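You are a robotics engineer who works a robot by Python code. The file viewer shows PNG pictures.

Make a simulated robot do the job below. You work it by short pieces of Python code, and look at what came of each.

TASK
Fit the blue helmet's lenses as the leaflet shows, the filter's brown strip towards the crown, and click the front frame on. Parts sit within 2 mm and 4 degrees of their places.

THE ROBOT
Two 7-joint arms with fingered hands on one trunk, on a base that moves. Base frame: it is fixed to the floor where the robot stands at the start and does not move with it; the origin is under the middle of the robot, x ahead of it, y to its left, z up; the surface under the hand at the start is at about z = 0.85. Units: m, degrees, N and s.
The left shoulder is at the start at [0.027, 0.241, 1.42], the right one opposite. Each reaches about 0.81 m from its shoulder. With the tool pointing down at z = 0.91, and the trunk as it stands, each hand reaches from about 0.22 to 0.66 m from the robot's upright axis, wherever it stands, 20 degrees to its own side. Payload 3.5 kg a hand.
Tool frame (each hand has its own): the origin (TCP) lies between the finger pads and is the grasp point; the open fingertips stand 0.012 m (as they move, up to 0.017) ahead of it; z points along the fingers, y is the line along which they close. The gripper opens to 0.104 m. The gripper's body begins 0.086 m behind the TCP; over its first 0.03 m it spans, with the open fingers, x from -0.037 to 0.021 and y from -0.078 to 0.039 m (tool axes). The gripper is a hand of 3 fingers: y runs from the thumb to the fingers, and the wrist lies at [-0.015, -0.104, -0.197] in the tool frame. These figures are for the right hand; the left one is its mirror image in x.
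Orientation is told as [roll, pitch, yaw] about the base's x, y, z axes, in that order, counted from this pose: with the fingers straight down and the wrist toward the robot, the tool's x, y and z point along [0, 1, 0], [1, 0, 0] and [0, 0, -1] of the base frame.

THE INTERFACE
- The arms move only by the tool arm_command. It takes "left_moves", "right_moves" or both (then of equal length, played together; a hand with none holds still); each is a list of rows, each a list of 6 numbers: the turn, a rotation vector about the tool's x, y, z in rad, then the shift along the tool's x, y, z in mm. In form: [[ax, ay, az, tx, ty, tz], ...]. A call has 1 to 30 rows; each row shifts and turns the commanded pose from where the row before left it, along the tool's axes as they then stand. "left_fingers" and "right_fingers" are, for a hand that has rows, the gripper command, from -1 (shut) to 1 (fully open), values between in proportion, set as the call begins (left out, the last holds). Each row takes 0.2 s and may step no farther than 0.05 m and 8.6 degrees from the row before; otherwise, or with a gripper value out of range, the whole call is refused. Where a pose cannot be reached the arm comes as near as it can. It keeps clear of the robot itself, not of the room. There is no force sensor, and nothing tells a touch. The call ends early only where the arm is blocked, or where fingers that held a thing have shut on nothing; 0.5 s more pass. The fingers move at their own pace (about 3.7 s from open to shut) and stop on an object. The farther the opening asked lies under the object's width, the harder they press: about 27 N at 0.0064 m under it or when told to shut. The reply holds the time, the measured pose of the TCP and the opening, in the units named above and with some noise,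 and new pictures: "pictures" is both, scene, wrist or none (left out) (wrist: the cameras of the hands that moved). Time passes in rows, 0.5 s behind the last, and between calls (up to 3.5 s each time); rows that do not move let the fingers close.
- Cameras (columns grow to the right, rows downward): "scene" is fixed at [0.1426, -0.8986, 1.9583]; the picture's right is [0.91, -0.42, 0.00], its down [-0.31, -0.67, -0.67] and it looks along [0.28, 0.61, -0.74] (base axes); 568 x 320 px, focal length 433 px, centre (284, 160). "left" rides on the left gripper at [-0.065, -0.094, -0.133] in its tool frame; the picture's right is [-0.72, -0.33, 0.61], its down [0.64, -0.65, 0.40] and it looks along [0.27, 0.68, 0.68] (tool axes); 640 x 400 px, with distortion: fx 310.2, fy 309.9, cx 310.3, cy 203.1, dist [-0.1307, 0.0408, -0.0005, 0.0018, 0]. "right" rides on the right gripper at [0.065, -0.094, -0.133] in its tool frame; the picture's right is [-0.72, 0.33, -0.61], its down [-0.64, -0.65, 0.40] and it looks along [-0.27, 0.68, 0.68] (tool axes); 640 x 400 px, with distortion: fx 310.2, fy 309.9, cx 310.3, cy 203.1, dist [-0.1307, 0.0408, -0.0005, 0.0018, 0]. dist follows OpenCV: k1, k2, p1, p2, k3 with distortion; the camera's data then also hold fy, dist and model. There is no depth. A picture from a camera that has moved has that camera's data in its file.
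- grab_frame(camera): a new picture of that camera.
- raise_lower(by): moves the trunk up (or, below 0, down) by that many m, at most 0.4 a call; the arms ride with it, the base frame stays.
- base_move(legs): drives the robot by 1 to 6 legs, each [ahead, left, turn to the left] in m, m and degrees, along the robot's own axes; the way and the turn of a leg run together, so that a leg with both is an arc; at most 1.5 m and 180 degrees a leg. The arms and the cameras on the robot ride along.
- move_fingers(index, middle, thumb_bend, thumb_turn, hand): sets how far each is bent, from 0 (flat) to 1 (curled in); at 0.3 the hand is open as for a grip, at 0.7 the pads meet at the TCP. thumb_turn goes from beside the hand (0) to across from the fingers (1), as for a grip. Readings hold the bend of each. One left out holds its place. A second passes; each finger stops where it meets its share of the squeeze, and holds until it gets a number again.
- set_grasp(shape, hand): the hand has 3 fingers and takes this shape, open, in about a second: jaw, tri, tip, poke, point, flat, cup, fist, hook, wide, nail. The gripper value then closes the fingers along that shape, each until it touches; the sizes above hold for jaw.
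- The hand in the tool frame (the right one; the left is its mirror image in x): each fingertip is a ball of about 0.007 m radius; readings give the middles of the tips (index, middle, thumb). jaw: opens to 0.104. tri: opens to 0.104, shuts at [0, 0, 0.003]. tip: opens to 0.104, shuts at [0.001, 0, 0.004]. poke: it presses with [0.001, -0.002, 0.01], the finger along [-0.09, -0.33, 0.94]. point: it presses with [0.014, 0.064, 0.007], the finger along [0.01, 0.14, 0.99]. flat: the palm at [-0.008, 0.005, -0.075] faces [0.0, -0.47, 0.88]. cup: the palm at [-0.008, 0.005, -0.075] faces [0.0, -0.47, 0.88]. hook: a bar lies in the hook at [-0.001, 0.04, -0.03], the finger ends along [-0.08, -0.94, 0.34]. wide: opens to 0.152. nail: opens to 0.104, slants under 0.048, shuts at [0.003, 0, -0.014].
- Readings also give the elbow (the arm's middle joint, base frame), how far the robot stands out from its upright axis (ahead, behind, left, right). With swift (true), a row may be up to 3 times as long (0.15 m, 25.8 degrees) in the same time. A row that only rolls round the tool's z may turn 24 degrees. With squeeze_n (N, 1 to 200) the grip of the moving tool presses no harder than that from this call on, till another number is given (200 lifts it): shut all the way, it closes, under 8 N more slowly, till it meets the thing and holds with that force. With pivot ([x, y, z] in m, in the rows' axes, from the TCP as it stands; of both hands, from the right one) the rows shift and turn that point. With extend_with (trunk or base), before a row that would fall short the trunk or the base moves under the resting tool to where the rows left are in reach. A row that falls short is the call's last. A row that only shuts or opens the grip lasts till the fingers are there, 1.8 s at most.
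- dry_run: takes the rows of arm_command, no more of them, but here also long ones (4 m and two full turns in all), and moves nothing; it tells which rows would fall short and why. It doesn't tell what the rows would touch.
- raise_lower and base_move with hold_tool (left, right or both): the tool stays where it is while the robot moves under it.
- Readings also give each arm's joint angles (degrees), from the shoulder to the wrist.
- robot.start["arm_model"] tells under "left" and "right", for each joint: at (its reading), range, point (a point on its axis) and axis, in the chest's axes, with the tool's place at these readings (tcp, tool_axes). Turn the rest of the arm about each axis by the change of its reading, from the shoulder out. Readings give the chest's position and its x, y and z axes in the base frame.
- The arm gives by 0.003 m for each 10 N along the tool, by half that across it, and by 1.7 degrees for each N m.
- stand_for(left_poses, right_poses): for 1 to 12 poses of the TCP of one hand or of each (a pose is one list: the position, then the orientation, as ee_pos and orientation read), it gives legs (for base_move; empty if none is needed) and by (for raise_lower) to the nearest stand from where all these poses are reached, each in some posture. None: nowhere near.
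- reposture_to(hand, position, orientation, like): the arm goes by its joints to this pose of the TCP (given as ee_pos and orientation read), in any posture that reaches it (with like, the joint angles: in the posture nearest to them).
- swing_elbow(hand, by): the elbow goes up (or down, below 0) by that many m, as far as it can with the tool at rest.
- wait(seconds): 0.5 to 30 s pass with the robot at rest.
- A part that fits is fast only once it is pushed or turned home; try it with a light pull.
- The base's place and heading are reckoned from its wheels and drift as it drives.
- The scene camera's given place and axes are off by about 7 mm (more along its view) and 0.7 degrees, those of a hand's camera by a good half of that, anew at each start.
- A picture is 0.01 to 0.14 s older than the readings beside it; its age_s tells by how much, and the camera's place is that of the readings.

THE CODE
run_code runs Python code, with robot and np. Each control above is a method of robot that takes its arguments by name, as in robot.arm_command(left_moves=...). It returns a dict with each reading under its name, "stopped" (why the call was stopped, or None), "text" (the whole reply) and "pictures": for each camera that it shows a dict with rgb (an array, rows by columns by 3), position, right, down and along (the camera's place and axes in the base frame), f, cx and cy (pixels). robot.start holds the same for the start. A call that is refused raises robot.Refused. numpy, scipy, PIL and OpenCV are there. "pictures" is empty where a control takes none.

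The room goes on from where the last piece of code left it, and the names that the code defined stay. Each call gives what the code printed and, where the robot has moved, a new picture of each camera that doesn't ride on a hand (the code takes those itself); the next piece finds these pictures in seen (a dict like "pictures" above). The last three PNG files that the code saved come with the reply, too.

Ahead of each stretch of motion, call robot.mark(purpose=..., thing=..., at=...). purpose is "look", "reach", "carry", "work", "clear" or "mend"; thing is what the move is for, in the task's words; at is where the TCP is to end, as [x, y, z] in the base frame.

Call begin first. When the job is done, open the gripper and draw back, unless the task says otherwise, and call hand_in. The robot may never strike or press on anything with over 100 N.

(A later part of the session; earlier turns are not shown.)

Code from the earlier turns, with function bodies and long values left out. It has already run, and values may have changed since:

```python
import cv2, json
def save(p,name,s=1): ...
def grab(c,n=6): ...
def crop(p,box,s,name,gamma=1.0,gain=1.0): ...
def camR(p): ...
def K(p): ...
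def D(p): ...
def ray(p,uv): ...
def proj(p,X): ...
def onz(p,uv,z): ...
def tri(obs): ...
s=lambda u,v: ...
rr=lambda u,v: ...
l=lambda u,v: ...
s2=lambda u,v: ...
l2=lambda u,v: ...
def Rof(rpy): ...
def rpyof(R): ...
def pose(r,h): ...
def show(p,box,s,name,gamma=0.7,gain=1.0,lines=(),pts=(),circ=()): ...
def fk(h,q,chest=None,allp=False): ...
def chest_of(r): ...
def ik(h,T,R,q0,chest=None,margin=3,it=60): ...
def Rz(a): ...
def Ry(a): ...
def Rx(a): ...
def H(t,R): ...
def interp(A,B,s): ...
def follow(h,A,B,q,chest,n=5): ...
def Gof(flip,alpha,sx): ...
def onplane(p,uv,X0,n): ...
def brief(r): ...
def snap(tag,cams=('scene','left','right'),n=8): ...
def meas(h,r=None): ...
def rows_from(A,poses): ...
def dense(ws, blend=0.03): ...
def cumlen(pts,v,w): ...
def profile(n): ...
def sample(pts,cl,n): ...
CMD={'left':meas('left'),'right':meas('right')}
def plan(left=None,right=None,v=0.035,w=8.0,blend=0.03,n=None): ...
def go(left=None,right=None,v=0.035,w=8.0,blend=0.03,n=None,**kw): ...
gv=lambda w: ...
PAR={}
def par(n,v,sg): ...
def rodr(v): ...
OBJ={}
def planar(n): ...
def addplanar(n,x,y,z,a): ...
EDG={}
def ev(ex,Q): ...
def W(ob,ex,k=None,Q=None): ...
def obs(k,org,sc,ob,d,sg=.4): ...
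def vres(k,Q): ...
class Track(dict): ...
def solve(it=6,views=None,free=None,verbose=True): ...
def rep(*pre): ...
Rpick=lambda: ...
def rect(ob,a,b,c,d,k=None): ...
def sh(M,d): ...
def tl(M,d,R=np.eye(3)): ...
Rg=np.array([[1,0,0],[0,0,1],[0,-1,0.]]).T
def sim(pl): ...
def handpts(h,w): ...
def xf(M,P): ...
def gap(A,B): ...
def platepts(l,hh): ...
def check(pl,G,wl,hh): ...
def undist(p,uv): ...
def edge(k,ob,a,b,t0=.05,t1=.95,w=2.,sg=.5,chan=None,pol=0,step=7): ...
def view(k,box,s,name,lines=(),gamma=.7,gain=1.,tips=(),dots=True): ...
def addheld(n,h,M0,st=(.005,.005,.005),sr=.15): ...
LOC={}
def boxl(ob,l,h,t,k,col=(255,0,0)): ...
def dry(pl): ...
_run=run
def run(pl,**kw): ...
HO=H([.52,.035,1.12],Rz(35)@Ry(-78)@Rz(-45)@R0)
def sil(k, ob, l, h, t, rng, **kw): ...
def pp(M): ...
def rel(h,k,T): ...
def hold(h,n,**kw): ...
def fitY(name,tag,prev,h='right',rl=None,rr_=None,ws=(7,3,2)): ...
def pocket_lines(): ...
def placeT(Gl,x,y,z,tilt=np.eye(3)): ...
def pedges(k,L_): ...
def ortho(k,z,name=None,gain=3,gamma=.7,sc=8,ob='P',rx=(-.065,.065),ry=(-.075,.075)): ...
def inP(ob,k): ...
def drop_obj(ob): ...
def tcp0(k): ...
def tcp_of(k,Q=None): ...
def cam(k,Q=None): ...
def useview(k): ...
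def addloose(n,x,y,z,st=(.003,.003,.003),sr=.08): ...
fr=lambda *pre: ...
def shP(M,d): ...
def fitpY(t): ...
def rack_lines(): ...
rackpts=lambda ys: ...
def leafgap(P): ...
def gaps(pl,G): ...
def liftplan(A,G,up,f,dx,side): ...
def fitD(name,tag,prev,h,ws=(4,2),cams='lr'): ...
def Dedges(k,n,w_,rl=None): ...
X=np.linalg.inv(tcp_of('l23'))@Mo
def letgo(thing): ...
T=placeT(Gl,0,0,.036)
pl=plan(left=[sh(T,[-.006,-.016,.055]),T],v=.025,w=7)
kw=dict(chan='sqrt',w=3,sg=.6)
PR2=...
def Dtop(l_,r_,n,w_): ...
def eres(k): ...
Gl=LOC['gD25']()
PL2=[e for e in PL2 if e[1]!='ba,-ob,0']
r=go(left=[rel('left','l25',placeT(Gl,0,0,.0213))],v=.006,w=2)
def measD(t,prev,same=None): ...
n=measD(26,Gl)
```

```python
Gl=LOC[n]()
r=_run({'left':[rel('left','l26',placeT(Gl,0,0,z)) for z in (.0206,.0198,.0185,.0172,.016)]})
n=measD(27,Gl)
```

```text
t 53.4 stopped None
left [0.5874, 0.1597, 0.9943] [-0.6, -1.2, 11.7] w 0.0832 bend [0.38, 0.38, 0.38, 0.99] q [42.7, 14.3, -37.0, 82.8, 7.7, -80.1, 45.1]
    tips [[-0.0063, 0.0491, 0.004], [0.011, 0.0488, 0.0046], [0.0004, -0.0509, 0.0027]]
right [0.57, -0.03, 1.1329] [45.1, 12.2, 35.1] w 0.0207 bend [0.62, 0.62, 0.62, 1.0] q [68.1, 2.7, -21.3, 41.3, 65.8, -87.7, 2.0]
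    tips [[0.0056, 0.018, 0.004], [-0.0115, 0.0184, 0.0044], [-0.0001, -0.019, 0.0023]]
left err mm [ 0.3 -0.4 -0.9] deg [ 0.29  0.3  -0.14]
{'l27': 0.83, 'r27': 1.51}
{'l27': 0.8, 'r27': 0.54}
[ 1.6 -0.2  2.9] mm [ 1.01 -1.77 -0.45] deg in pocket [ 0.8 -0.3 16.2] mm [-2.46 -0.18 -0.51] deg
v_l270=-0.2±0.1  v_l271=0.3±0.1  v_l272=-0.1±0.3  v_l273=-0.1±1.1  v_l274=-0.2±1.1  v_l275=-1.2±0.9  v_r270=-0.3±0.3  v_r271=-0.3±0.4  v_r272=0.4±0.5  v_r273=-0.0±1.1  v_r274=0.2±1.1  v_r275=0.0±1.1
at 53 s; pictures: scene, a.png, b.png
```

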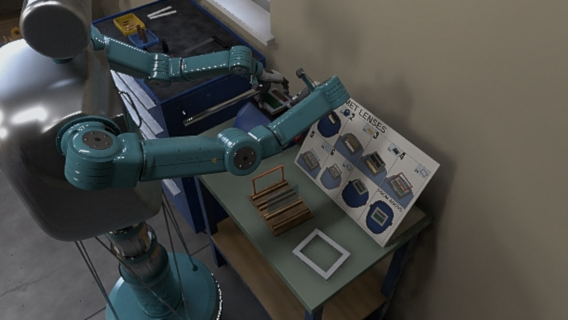

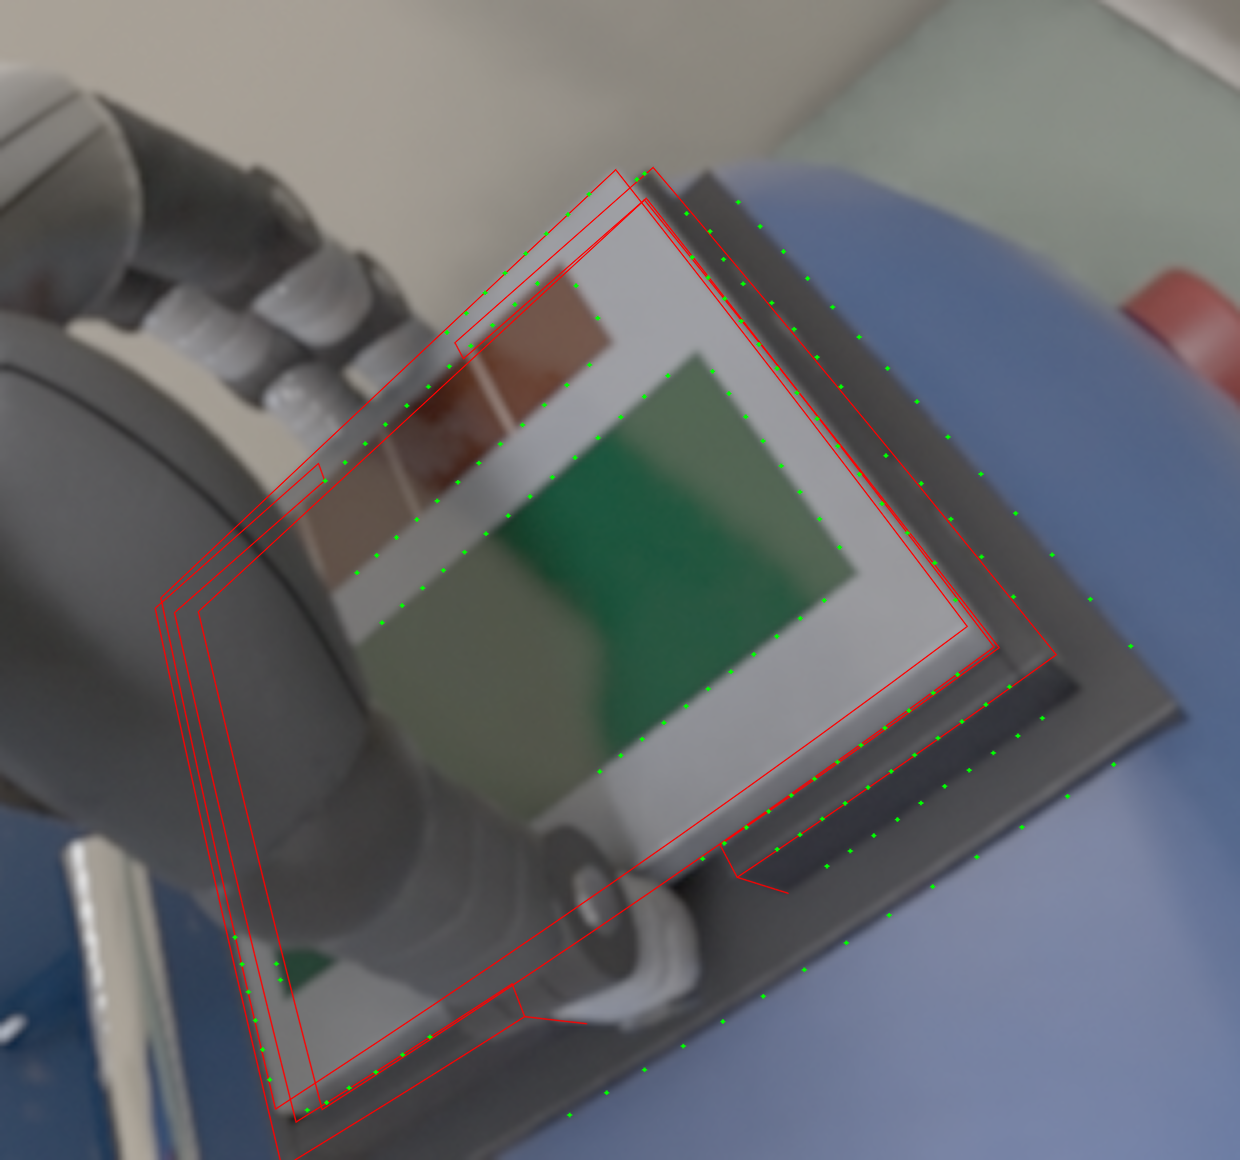

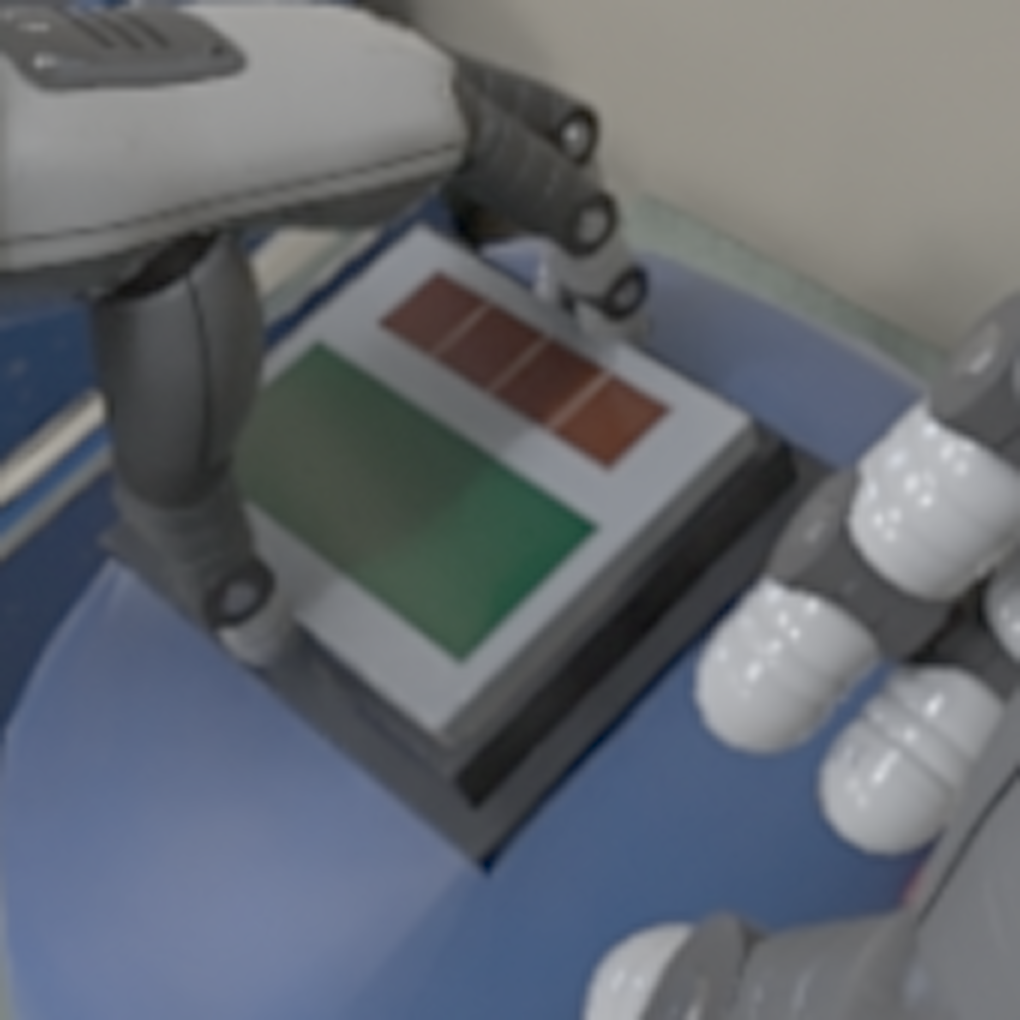

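```python
A=CMD['left']
r=_run({'left':[shP(A,d) for d in ([-.0002,.0006,0],[-.0003,.0012,0],[-.0003,.0015,-.0005],[-.0003,.0015,-.001])]})
n=measD(28,Gl)
```

```text
t 54.2 stopped None
left [0.5868, 0.1626, 0.9929] [-0.6, -1.2, 11.7] w 0.083 bend [0.38, 0.38, 0.38, 0.98] q [42.5, 14.5, -36.9, 82.9, 7.7, -80.0, 45.0]
    tips [[-0.0063, 0.0491, 0.004], [0.011, 0.0488, 0.0046], [0.0004, -0.0509, 0.0027]]
right [0.57, -0.03, 1.1329] [45.1, 12.2, 35.1] w 0.0207 bend [0.62, 0.62, 0.62, 1.0] q [68.1, 2.7, -21.3, 41.3, 65.8, -87.7, 2.1]
    tips [[0.0056, 0.018, 0.004], [-0.0115, 0.0184, 0.0044], [-0.0001, -0.019, 0.0023]]
left err mm [ 0.4  1.1 -1.3] deg [ 0.29  0.3  -0.14]
{'l28': 0.68, 'r28': 0.68}
{'l28': 0.61, 'r28': 0.54}
[ 1.4 -0.3  2.8] mm [ 1.26  1.01 -0.77] deg in pocket [ 0.8  1.  15.7] mm [ 0.32  0.02 -0.16] deg
v_l280=-0.3±0.1  v_l281=-0.2±0.1  v_l282=0.2±0.3  v_l283=-0.2±1.1  v_l284=-0.3±1.1  v_l285=-0.8±0.9  v_r280=-0.2±0.3  v_r281=-0.4±0.4  v_r282=0.4±0.5  v_r283=0.0±1.1  v_r284=0.2±1.1  v_r285=0.1±1.1
at 54 s; pictures: scene, a.png, b.png
```

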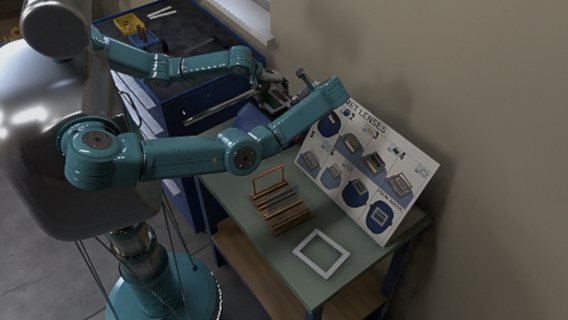

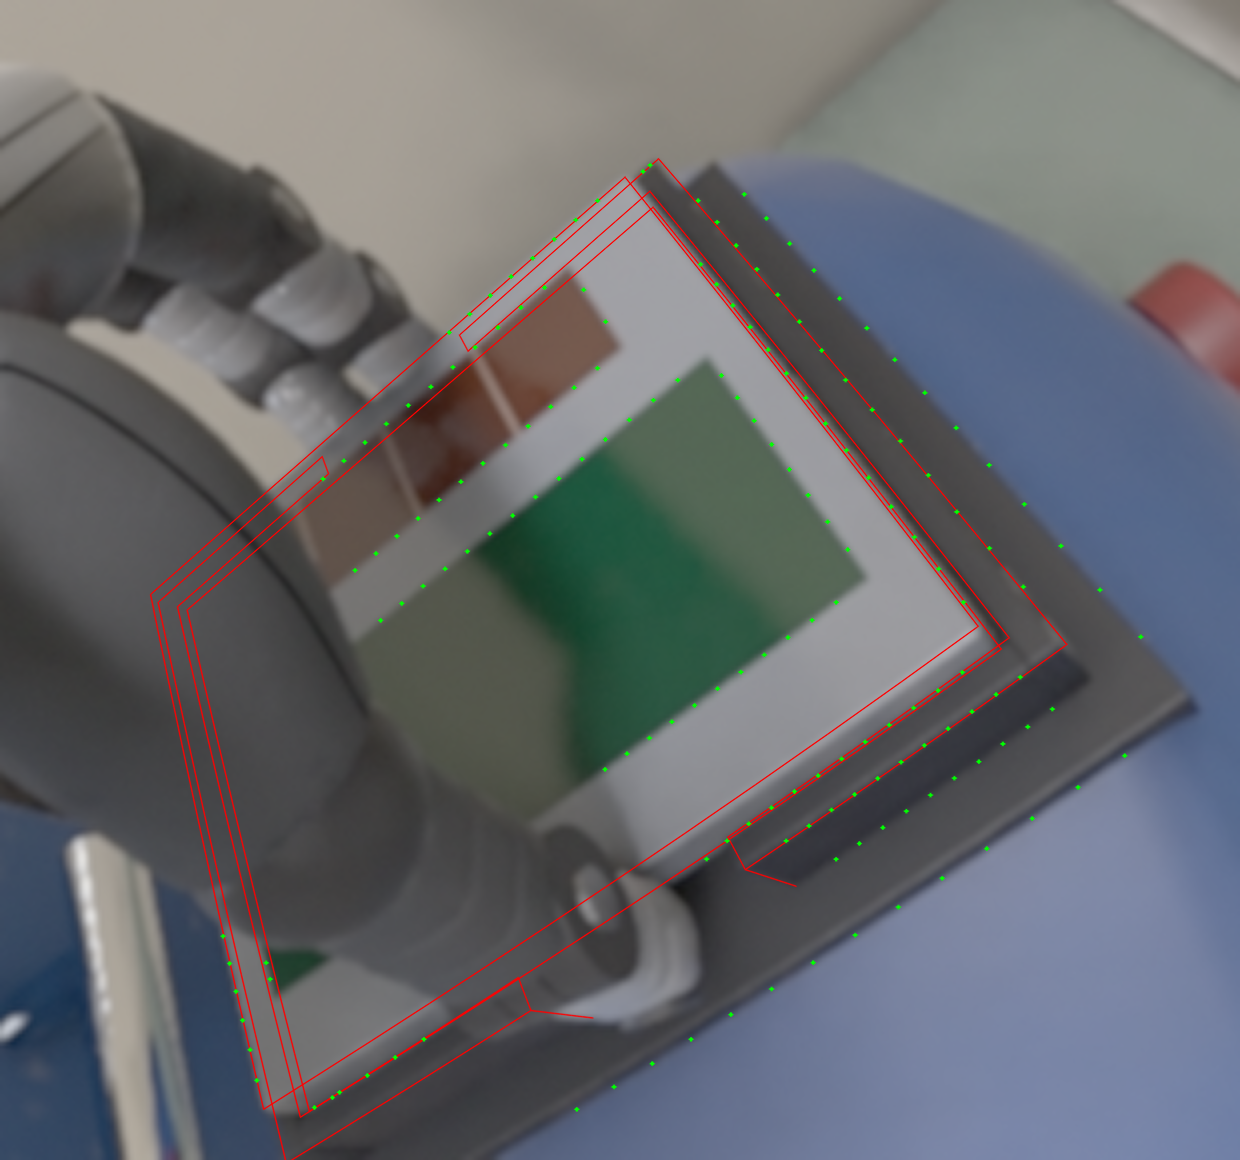

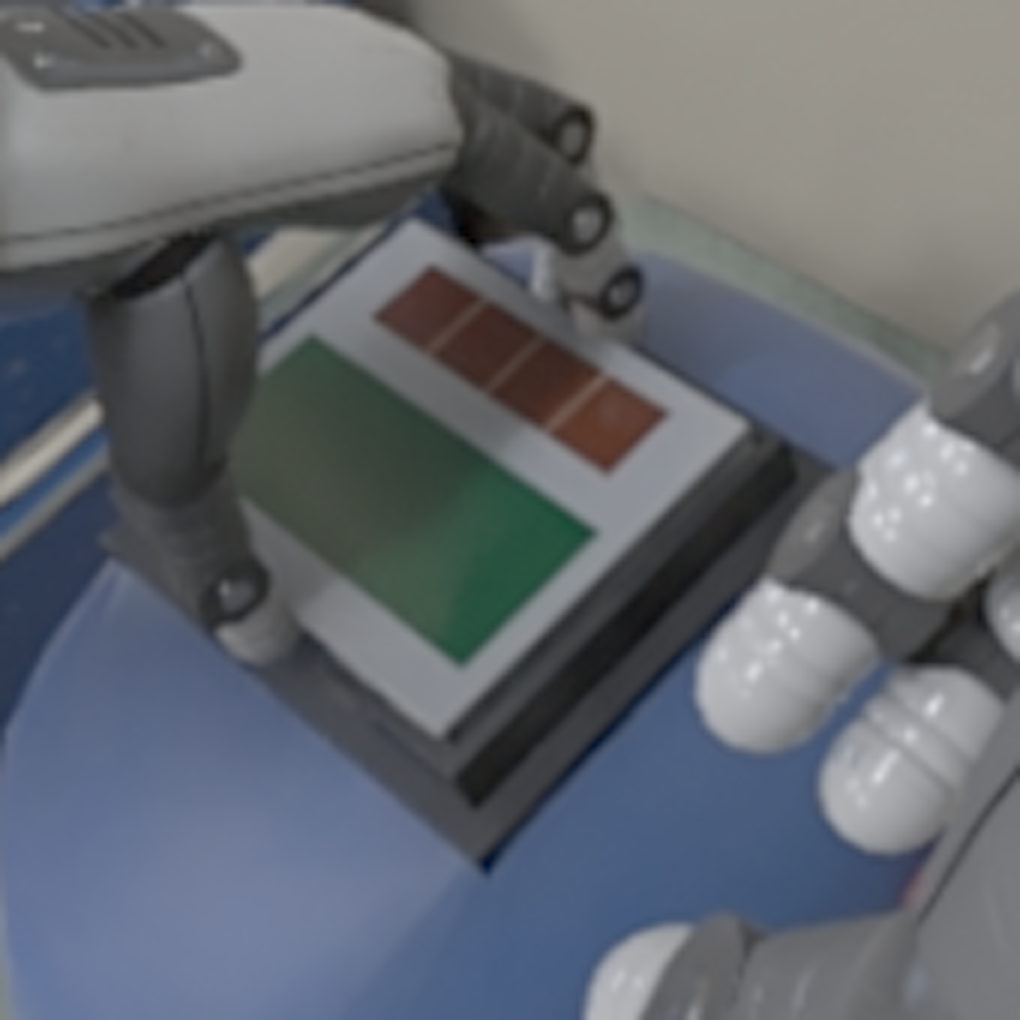

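```python
A=CMD['left']
r=_run({'left':[shP(A,[-.0002,-.0003,-z]) for z in (.001,.0027,.0044,.0055)]})
r=hold('left',3,left_fingers=gv(.098))
snap(29,('left','right'));useview('l29');useview('r29')
def Dprint(l_,r_,n,w_):
    for a,b,t0,t1 in [('-gx,g0,-Dt','-gx,g1,-Dt',.05,.95),('-gx,g0,-Dt','gx,g0,-Dt',.03,.42),('-gx,g1,-Dt','gx,g1,-Dt',.03,.65),('-sx,s1,-Dt','sx,s1,-Dt',.03,.7),('-sx,s0,-Dt','sx,s0,-Dt',.03,.7),('-sx,s0,-Dt','-sx,s1,-Dt',.1,.9),('gx,g0,-Dt','gx,g1,-Dt',.04,.16)]: edge(l_,n,a,b,t0,t1,w=w_)
    for a,b,t0,t1 in [('-gx,g0,-Dt','-gx,g1,-Dt',.05,.95),('-gx,g0,-Dt','gx,g0,-Dt',.03,.7),('-gx,g1,-Dt','gx,g1,-Dt',.03,.97),('-sx,s1,-Dt','sx,s1,-Dt',.03,.97),('-sx,s0,-Dt','sx,s0,-Dt',.03,.97),('-sx,s0,-Dt','-sx,s1,-Dt',.1,.9),('sx,s0,-Dt','sx,s1,-Dt',.1,.9),('gx,g0,-Dt','gx,g1,-Dt',.4,.95)]: edge(r_,n,a,b,t0,t1,w=min(w_,1.5))
addloose('pD29',0,0,.0045)
for w_ in (3,1.5):
    kw['w']=w_; pedges('l29',PL2); pedges('r29',PR2[:3]); Dprint('l29','r29','pD29',w_); solve(4,views=['l29','r29'],free=fr('v_','pD29'))
print(pp(inP('pD29','l29')))
view('l29',(200,110,510,400),4,'a.png',gamma=.55); view('r29',(170,120,340,290),6,'b.png',gamma=.55)
```

```text
t 55.2 stopped None
left [0.5878, 0.1615, 0.9877] [-0.6, -1.2, 11.7] w 0.083 bend [0.38, 0.38, 0.38, 0.98] q [42.2, 14.4, -37.1, 82.2, 7.4, -79.1, 45.1]
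    tips [[-0.0063, 0.0491, 0.004], [0.011, 0.0488, 0.0046], [0.0004, -0.0509, 0.0027]]
right [0.57, -0.0301, 1.1329] [45.1, 12.2, 35.1] w 0.0207 bend [0.62, 0.62, 0.62, 1.0] q [68.1, 2.7, -21.3, 41.3, 65.8, -87.7, 2.1]
    tips [[0.0056, 0.018, 0.004], [-0.0115, 0.0184, 0.0044], [-0.0001, -0.019, 0.0023]]
left err mm [ 1.5  0.3 -1. ] deg [ 0.29  0.3  -0.14]
t 56.8 stopped None
left [0.5877, 0.1616, 0.9881] [-0.6, -1.2, 11.7] w 0.0963 bend [0.32, 0.33, 0.33, 0.97] q [42.2, 14.4, -37.0, 82.2, 7.4, -79.1, 45.1]
    tips [[-0.0066, 0.0561, 0.0034], [0.0111, 0.0564, 0.0045], [0.0002, -0.0562, 0.002]]
right [0.5699, -0.0301, 1.1329] [45.1, 12.2, 35.1] w 0.0207 bend [0.62, 0.62, 0.62, 1.0] q [68.1, 2.7, -21.3, 41.3, 65.8, -87.7, 2.0]
    tips [[0.0056, 0.018, 0.004], [-0.0115, 0.0184, 0.0044], [-0.0001, -0.019, 0.0023]]
left err mm [ 1.4  0.4 -0.6] deg [ 0.29  0.3  -0.14]
{'l29': 0.72, 'r29': 1.58}
{'l29': 0.54, 'r29': 0.46}
[0.3 0.2 3.1] mm [-0.14  0.61 -0.01] deg
at 57 s; pictures: scene, a.png, b.png
```

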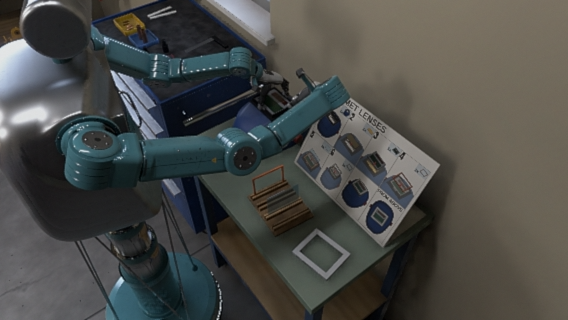

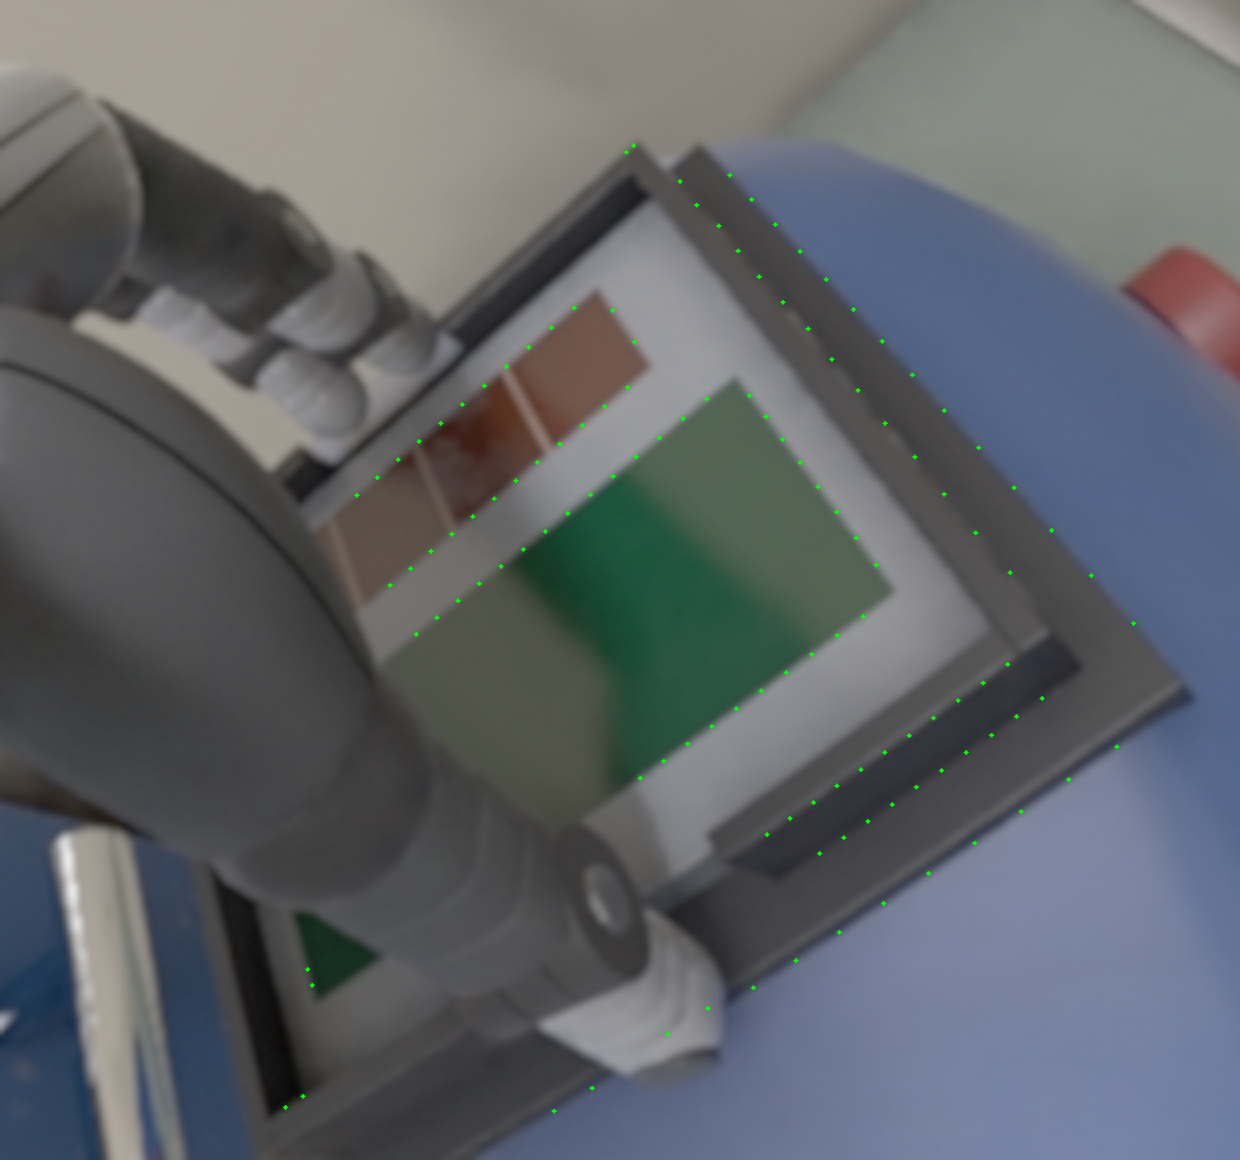

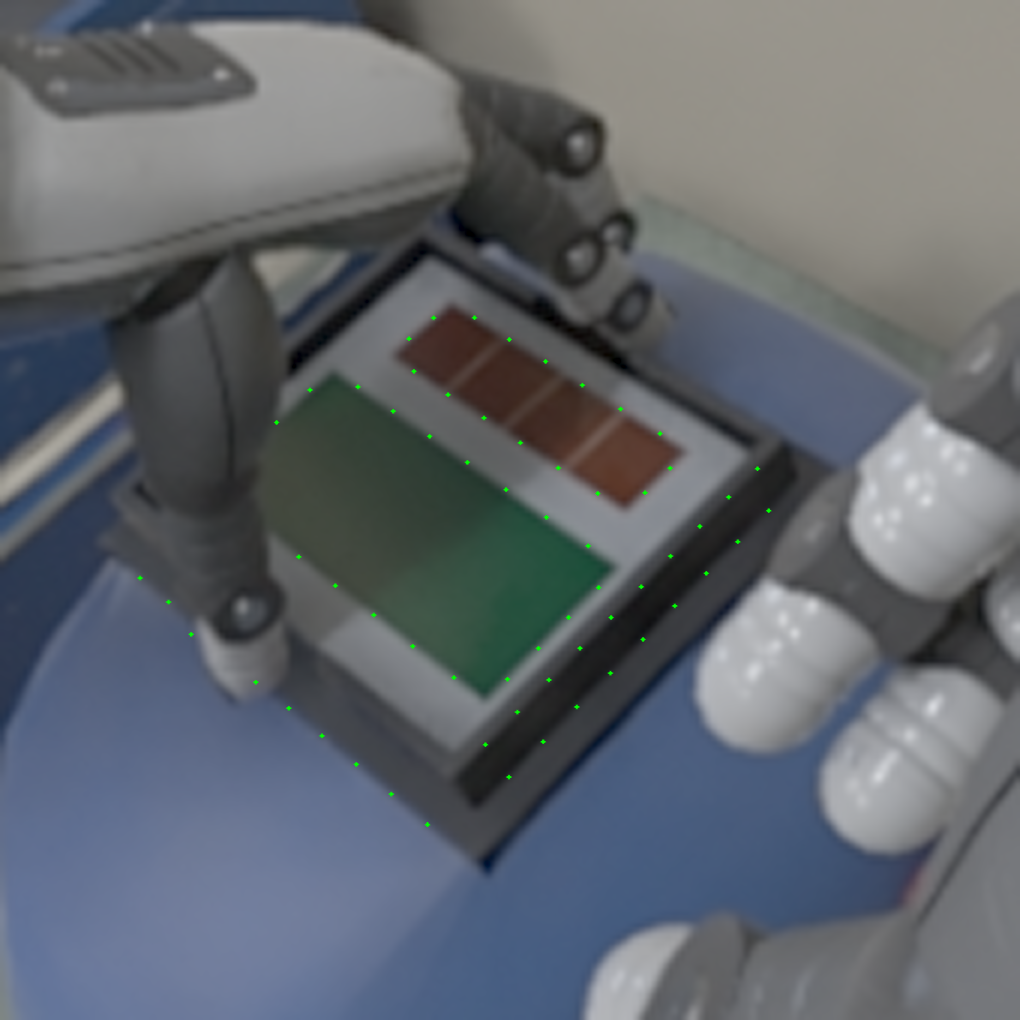

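```python
A=CMD['left']
Tp=H(W('K','Gx+0.040,(G1+G2)/2,Gh+0.001'),Rpick())
def fetch(Tp,thing):
    A=CMD['left']
    mid=interp(CMD['right'],sh(Tp,[0,0,.07]),.55); mid[2,3]+=.01
    pl=plan(left=[sh(A,[0,0,.075]),interp(sh(A,[0,0,.075]),tl(HO,[.035,-.0175,-.055]),.5)],right=[mid,sh(Tp,[0,0,.06]),sh(Tp,[0,0,.024])],blend=.04)
    g=[round(gap(xf(a,handpts('left',.1)),xf(b,handpts('right',0.02))),3) for a,b in zip(pl['left'],pl['right'])]; print(g); assert min(g)>.04
    robot.mark(purpose='reach',thing=thing,at=[float(x) for x in Tp[:3,3]])
    return run(pl,left_fingers=1)
r=fetch(Tp,'gasket')
snap(30);useview('l30');useview('r30')
OC=(1,0,-1)
for w_ in (4,2):
    edge('r30','K','Gx-Gl,G2,Gh','Gx+Gl,G2,Gh',.03,.7,w=w_,chan=OC);edge('r30','K','Gx-Gl,G1,Gh-Gw','Gx+Gl,G1,Gh-Gw',.1,.7,w=min(w_,3),chan=OC);edge('r30','K','Gx-Gl,G1,Gh','Gx-Gl,G1,0',.03,.6,w=min(w_,3),chan=OC)
    edge('r30','K','-kl,k1,0','-kl,k2,0',.1,.9,w=w_,chan=OC)
    solve(4,views=['r30'],free=fr('v_'))
rep('v_r30')
view('r30',(0,80,420,400),3,'a.png',rack_lines()[::3],tips=['right']); view('l30',(0,0,640,400),2,'b.png')
```

```text
[0.091, 0.091, 0.095, 0.105, 0.108, 0.108, 0.102, 0.097, 0.093, 0.091, 0.09, 0.095, 0.104, 0.108]
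14 rows: every row is in reach
t 60.1 stopped None
left [0.5231, 0.0987, 1.1031] [26.7, -30.0, -5.0] w 0.0942 bend [0.31, 0.3, 0.35, 0.97] q [44.1, 14.3, -63.0, 109.3, -26.9, -98.4, 45.7]
    tips [[-0.0062, 0.0582, 0.0035], [0.0115, 0.0589, 0.0039], [-0.0004, -0.0585, 0.0002]]
right [0.4933, -0.0945, 0.9725] [0.0, 0.3, 96.9] w 0.0207 bend [0.62, 0.62, 0.62, 1.0] q [47.3, 14.0, -34.8, 67.0, 68.1, -87.4, -69.7]
    tips [[0.0056, 0.018, 0.004], [-0.0115, 0.0184, 0.0044], [-0.0001, -0.019, 0.0023]]
left err mm [ 1.6  0.1 -0.5] deg [0.02 0.26 0.05]
right err mm [ 1.2 -1.8 -1.3] deg [-0.3  -0.04  0.21]
{'r30': 0.55}
{'r30': 0.56}
v_r300=0.6±0.2  v_r301=-0.1±0.3  v_r302=0.0±0.5  v_r303=0.0±1.2  v_r304=-0.2±1.1  v_r305=-0.1±1.0
at 62 s; pictures: scene, a.png, b.png
```

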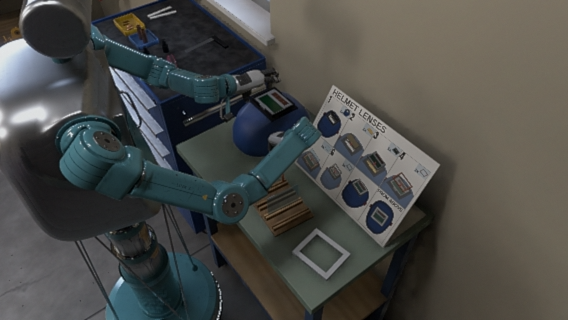

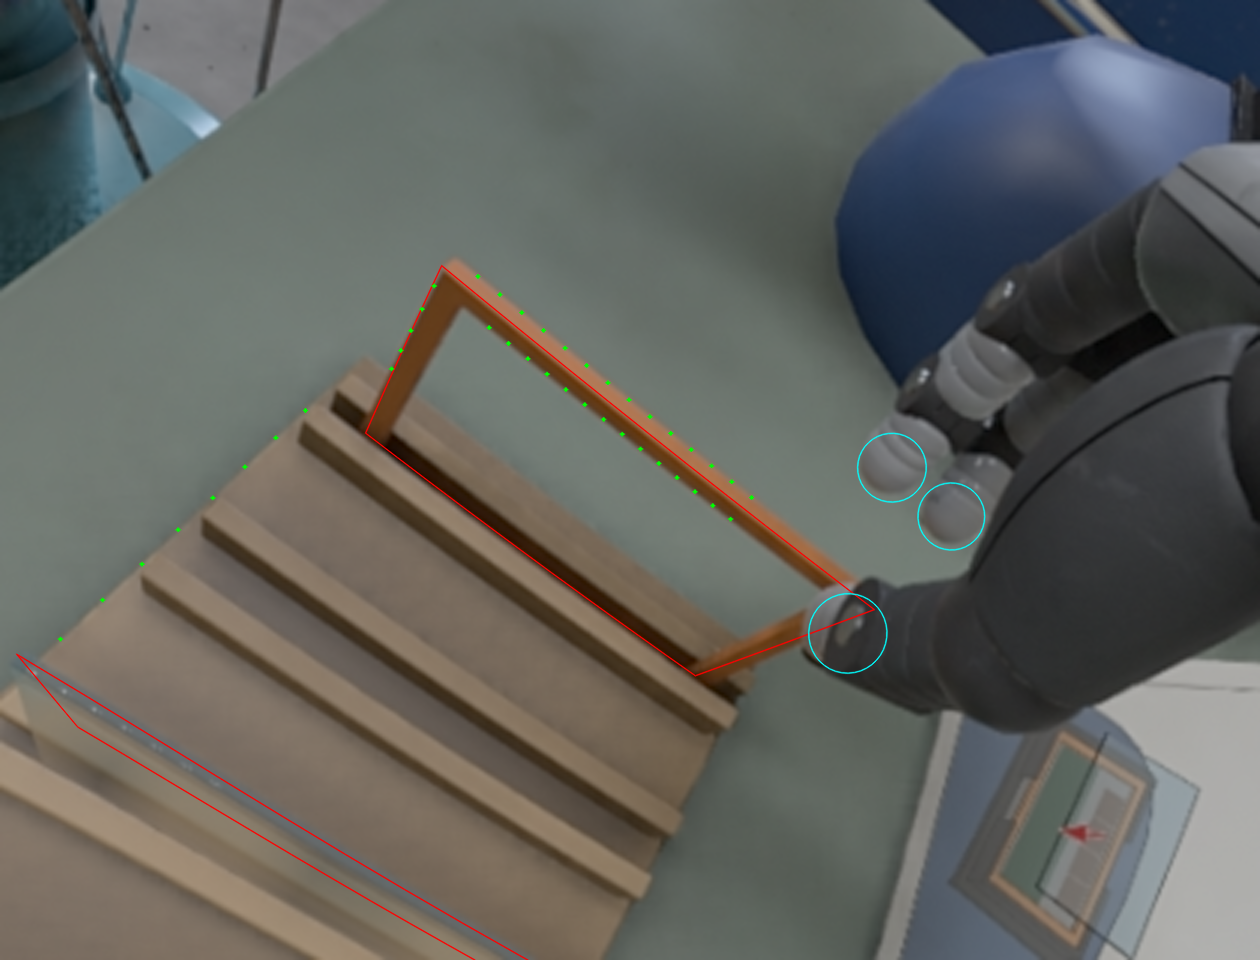

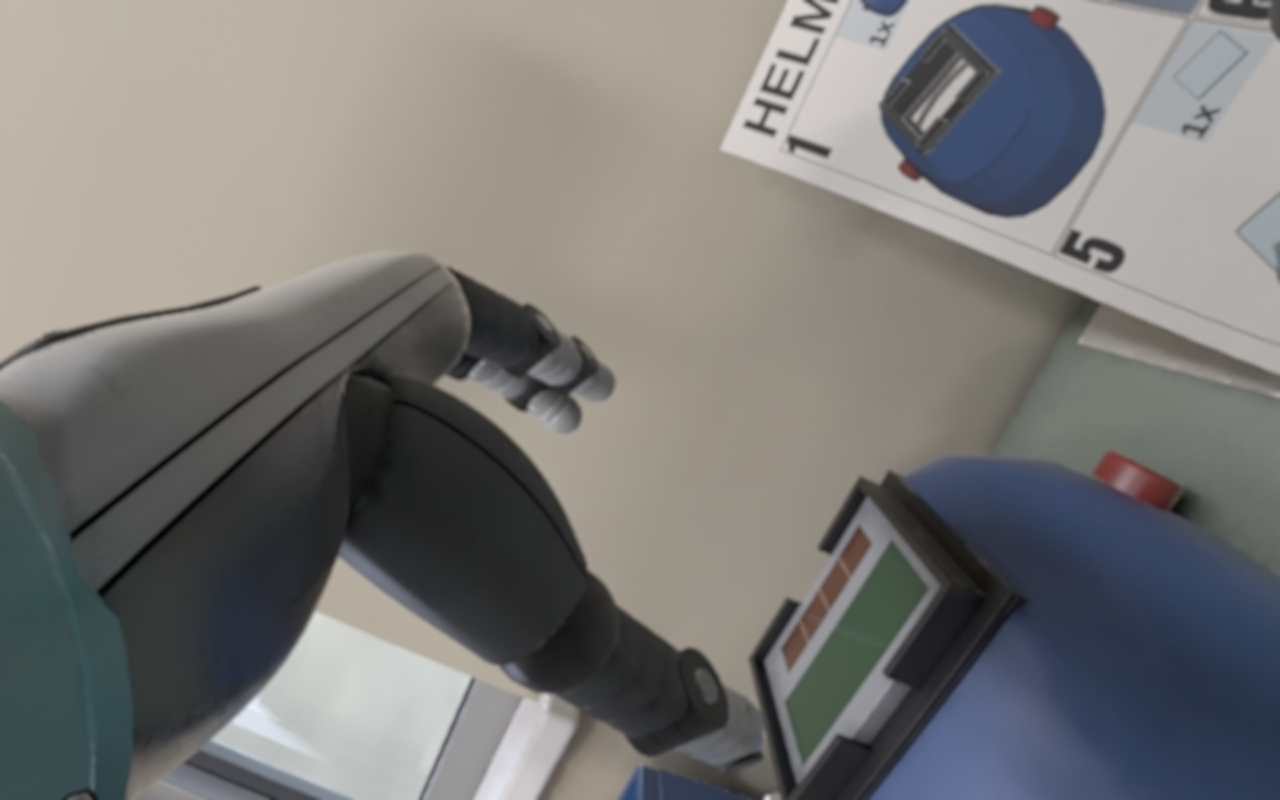

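```python
r=go(right=[rel('right','r30',Tp)],v=.012)
print('tcp in rack',(np.linalg.inv(OBJ['K'](PAR,None))@meas('right'))[:3,3])
r=hold('right',1,right_fingers=-1,squeeze_n=10)
snap(31,('right',));useview('r31')
view('r31',(100,100,400,330),4,'a.png',rack_lines()[::3],tips=['right'])
GG=H([-.040,.046,0],Rg)
for f,dx,side in ((.4,.065,.035),(.5,.05,.05),(.4,.05,.035)):
    pl=liftplan(CMD['right'],GG,.10,f,dx,side); print(gaps(pl,GG),len(pl['left']))
```

```text
2 rows: every row is in reach
t 64.9 stopped None
left [0.523, 0.0985, 1.1032] [26.7, -30.0, -5.0] w 0.0942 bend [0.31, 0.3, 0.35, 0.97] q [44.1, 14.3, -63.0, 109.3, -26.8, -98.4, 45.7]
    tips [[-0.0062, 0.0582, 0.0035], [0.0115, 0.0589, 0.0039], [-0.0004, -0.0585, 0.0002]]
right [0.4895, -0.0923, 0.9499] [-0.1, 0.0, 96.6] w 0.0207 bend [0.62, 0.62, 0.62, 1.0] q [45.6, 13.5, -35.1, 65.0, 67.6, -84.9, -71.8]
    tips [[0.0056, 0.018, 0.004], [-0.0115, 0.0184, 0.0044], [-0.0001, -0.019, 0.0023]]
right err mm [-0.4 -1.9 -1.2] deg [-0.28 -0.17  0.1 ]
tcp in rack [0.0376 0.0715 0.0911]
t 66.2 stopped None
left [0.5231, 0.0986, 1.1031] [26.7, -30.0, -5.0] w 0.0942 bend [0.31, 0.3, 0.35, 0.97] q [44.1, 14.3, -63.0, 109.3, -26.8, -98.4, 45.7]
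    tips [[-0.0062, 0.0582, 0.0035], [0.0115, 0.0589, 0.0039], [-0.0004, -0.0585, 0.0002]]
right [0.49, -0.0915, 0.9508] [-0.1, 0.0, 96.6] w 0.0 bend [0.68, 0.71, 0.69, 1.0] q [45.7, 13.4, -35.2, 64.9, 67.6, -84.9, -71.8]
    tips [[0.006, 0.0034, 0.0039], [-0.0107, 0.0066, 0.003], [-0.0001, -0.0093, 0.0028]]
right err mm [ 0.1 -1.1 -0.3] deg [-0.28 -0.17  0.1 ]
[0.0168 0.0209 0.079 ] 20
[0.0168 0.0209 0.079 ] 20
[0.0168 0.0209 0.079 ] 20
at 67 s; pictures: scene, a.png
```

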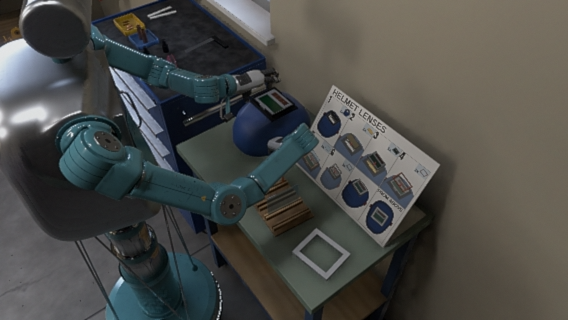

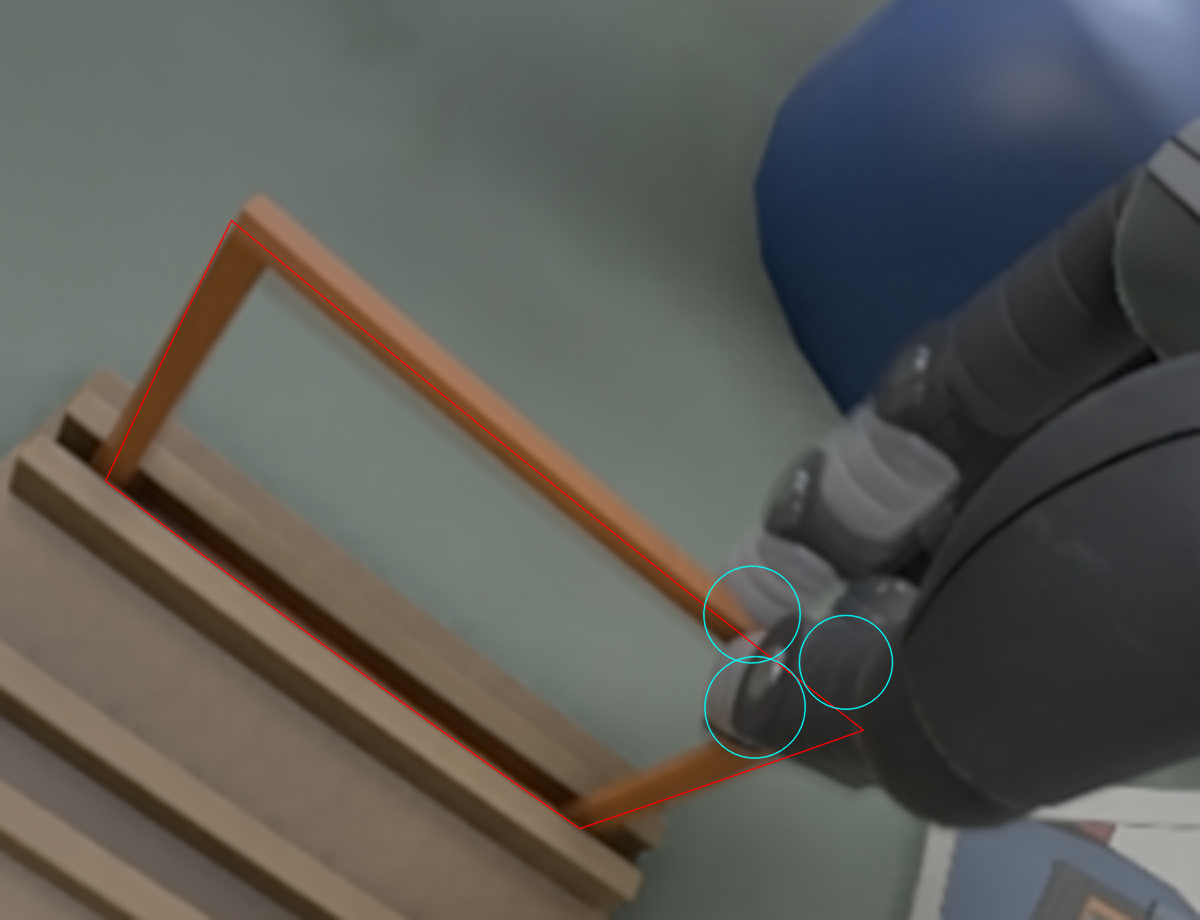

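```python
def grab(c,n=6):
    fs=[]
    for i in range(n+3):
        p=robot.grab_frame(camera=c)['pictures'][c]; fs.append(p['rgb'].astype(np.float32))
    last=cv2.GaussianBlur(fs[-1],(0,0),1.5); keep=[]
    for f in fs:
        g=cv2.GaussianBlur(f,(0,0),1.5); g*=last.mean()/g.mean()
        if (np.abs(g-last).max(2)>14).sum()<25: keep.append(f)
    if len(keep)<n: print('moving frames dropped',c,len(fs)-len(keep))
    p=dict(p); p['rgbf']=np.mean(keep,0); p['rgb']=np.clip(p['rgbf']+.5,0,255).astype(np.uint8); return p
GG=H([-.039,.046,0],Rg)
pl=liftplan(CMD['right'],GG,.115,.4,.05,.035); g=gaps(pl,GG); print(g); assert g[1]>.018
robot.mark(purpose='carry',thing='gasket',at=[float(x) for x in (HO@GG)[:3,3]])
r=run(pl)
snap(32);useview('l32');useview('r32')
addheld('hG32','right',np.linalg.inv(GG),st=(.015,.015,.015),sr=.3)
view('l32',(0,0,640,400),2,'a.png',boxl('hG32','Gl','Gh/2','Gt','r32'),tips=['right','left']); view('r32',(0,0,640,400),2,'b.png',boxl('hG32','Gl','Gh/2','Gt','r32'),tips=['right','left'])
```

```text
[0.0159 0.0188 0.0782]
20 rows: every row is in reach
t 71.3 stopped None
left [0.4957, 0.016, 1.1261] [73.4, -43.8, -43.3] w 0.0942 bend [0.31, 0.3, 0.35, 0.97] q [43.2, 6.0, -84.4, 95.3, -63.7, -93.3, 40.3]
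    tips [[-0.0062, 0.0582, 0.0035], [0.0115, 0.0589, 0.0039], [-0.0004, -0.0585, 0.0002]]
right [0.5553, -0.015, 1.1235] [44.8, 12.3, 34.9] w 0.0 bend [0.7, 0.71, 0.7, 1.0] q [64.6, 4.8, -27.8, 49.2, 70.3, -85.0, 7.3]
    tips [[0.0053, 0.0061, 0.0037], [-0.0107, 0.0066, 0.003], [0.0003, -0.0075, 0.0035]]
right err mm [-0.  -1.4 -1.3] deg [-0.33  0.13 -0.06]
left err mm [ 2.1 -0.5 -0.8] deg [ 0.04 -0.09  0.05]
moving frames dropped right 8
at 74 s; pictures: scene, a.png, b.png
```

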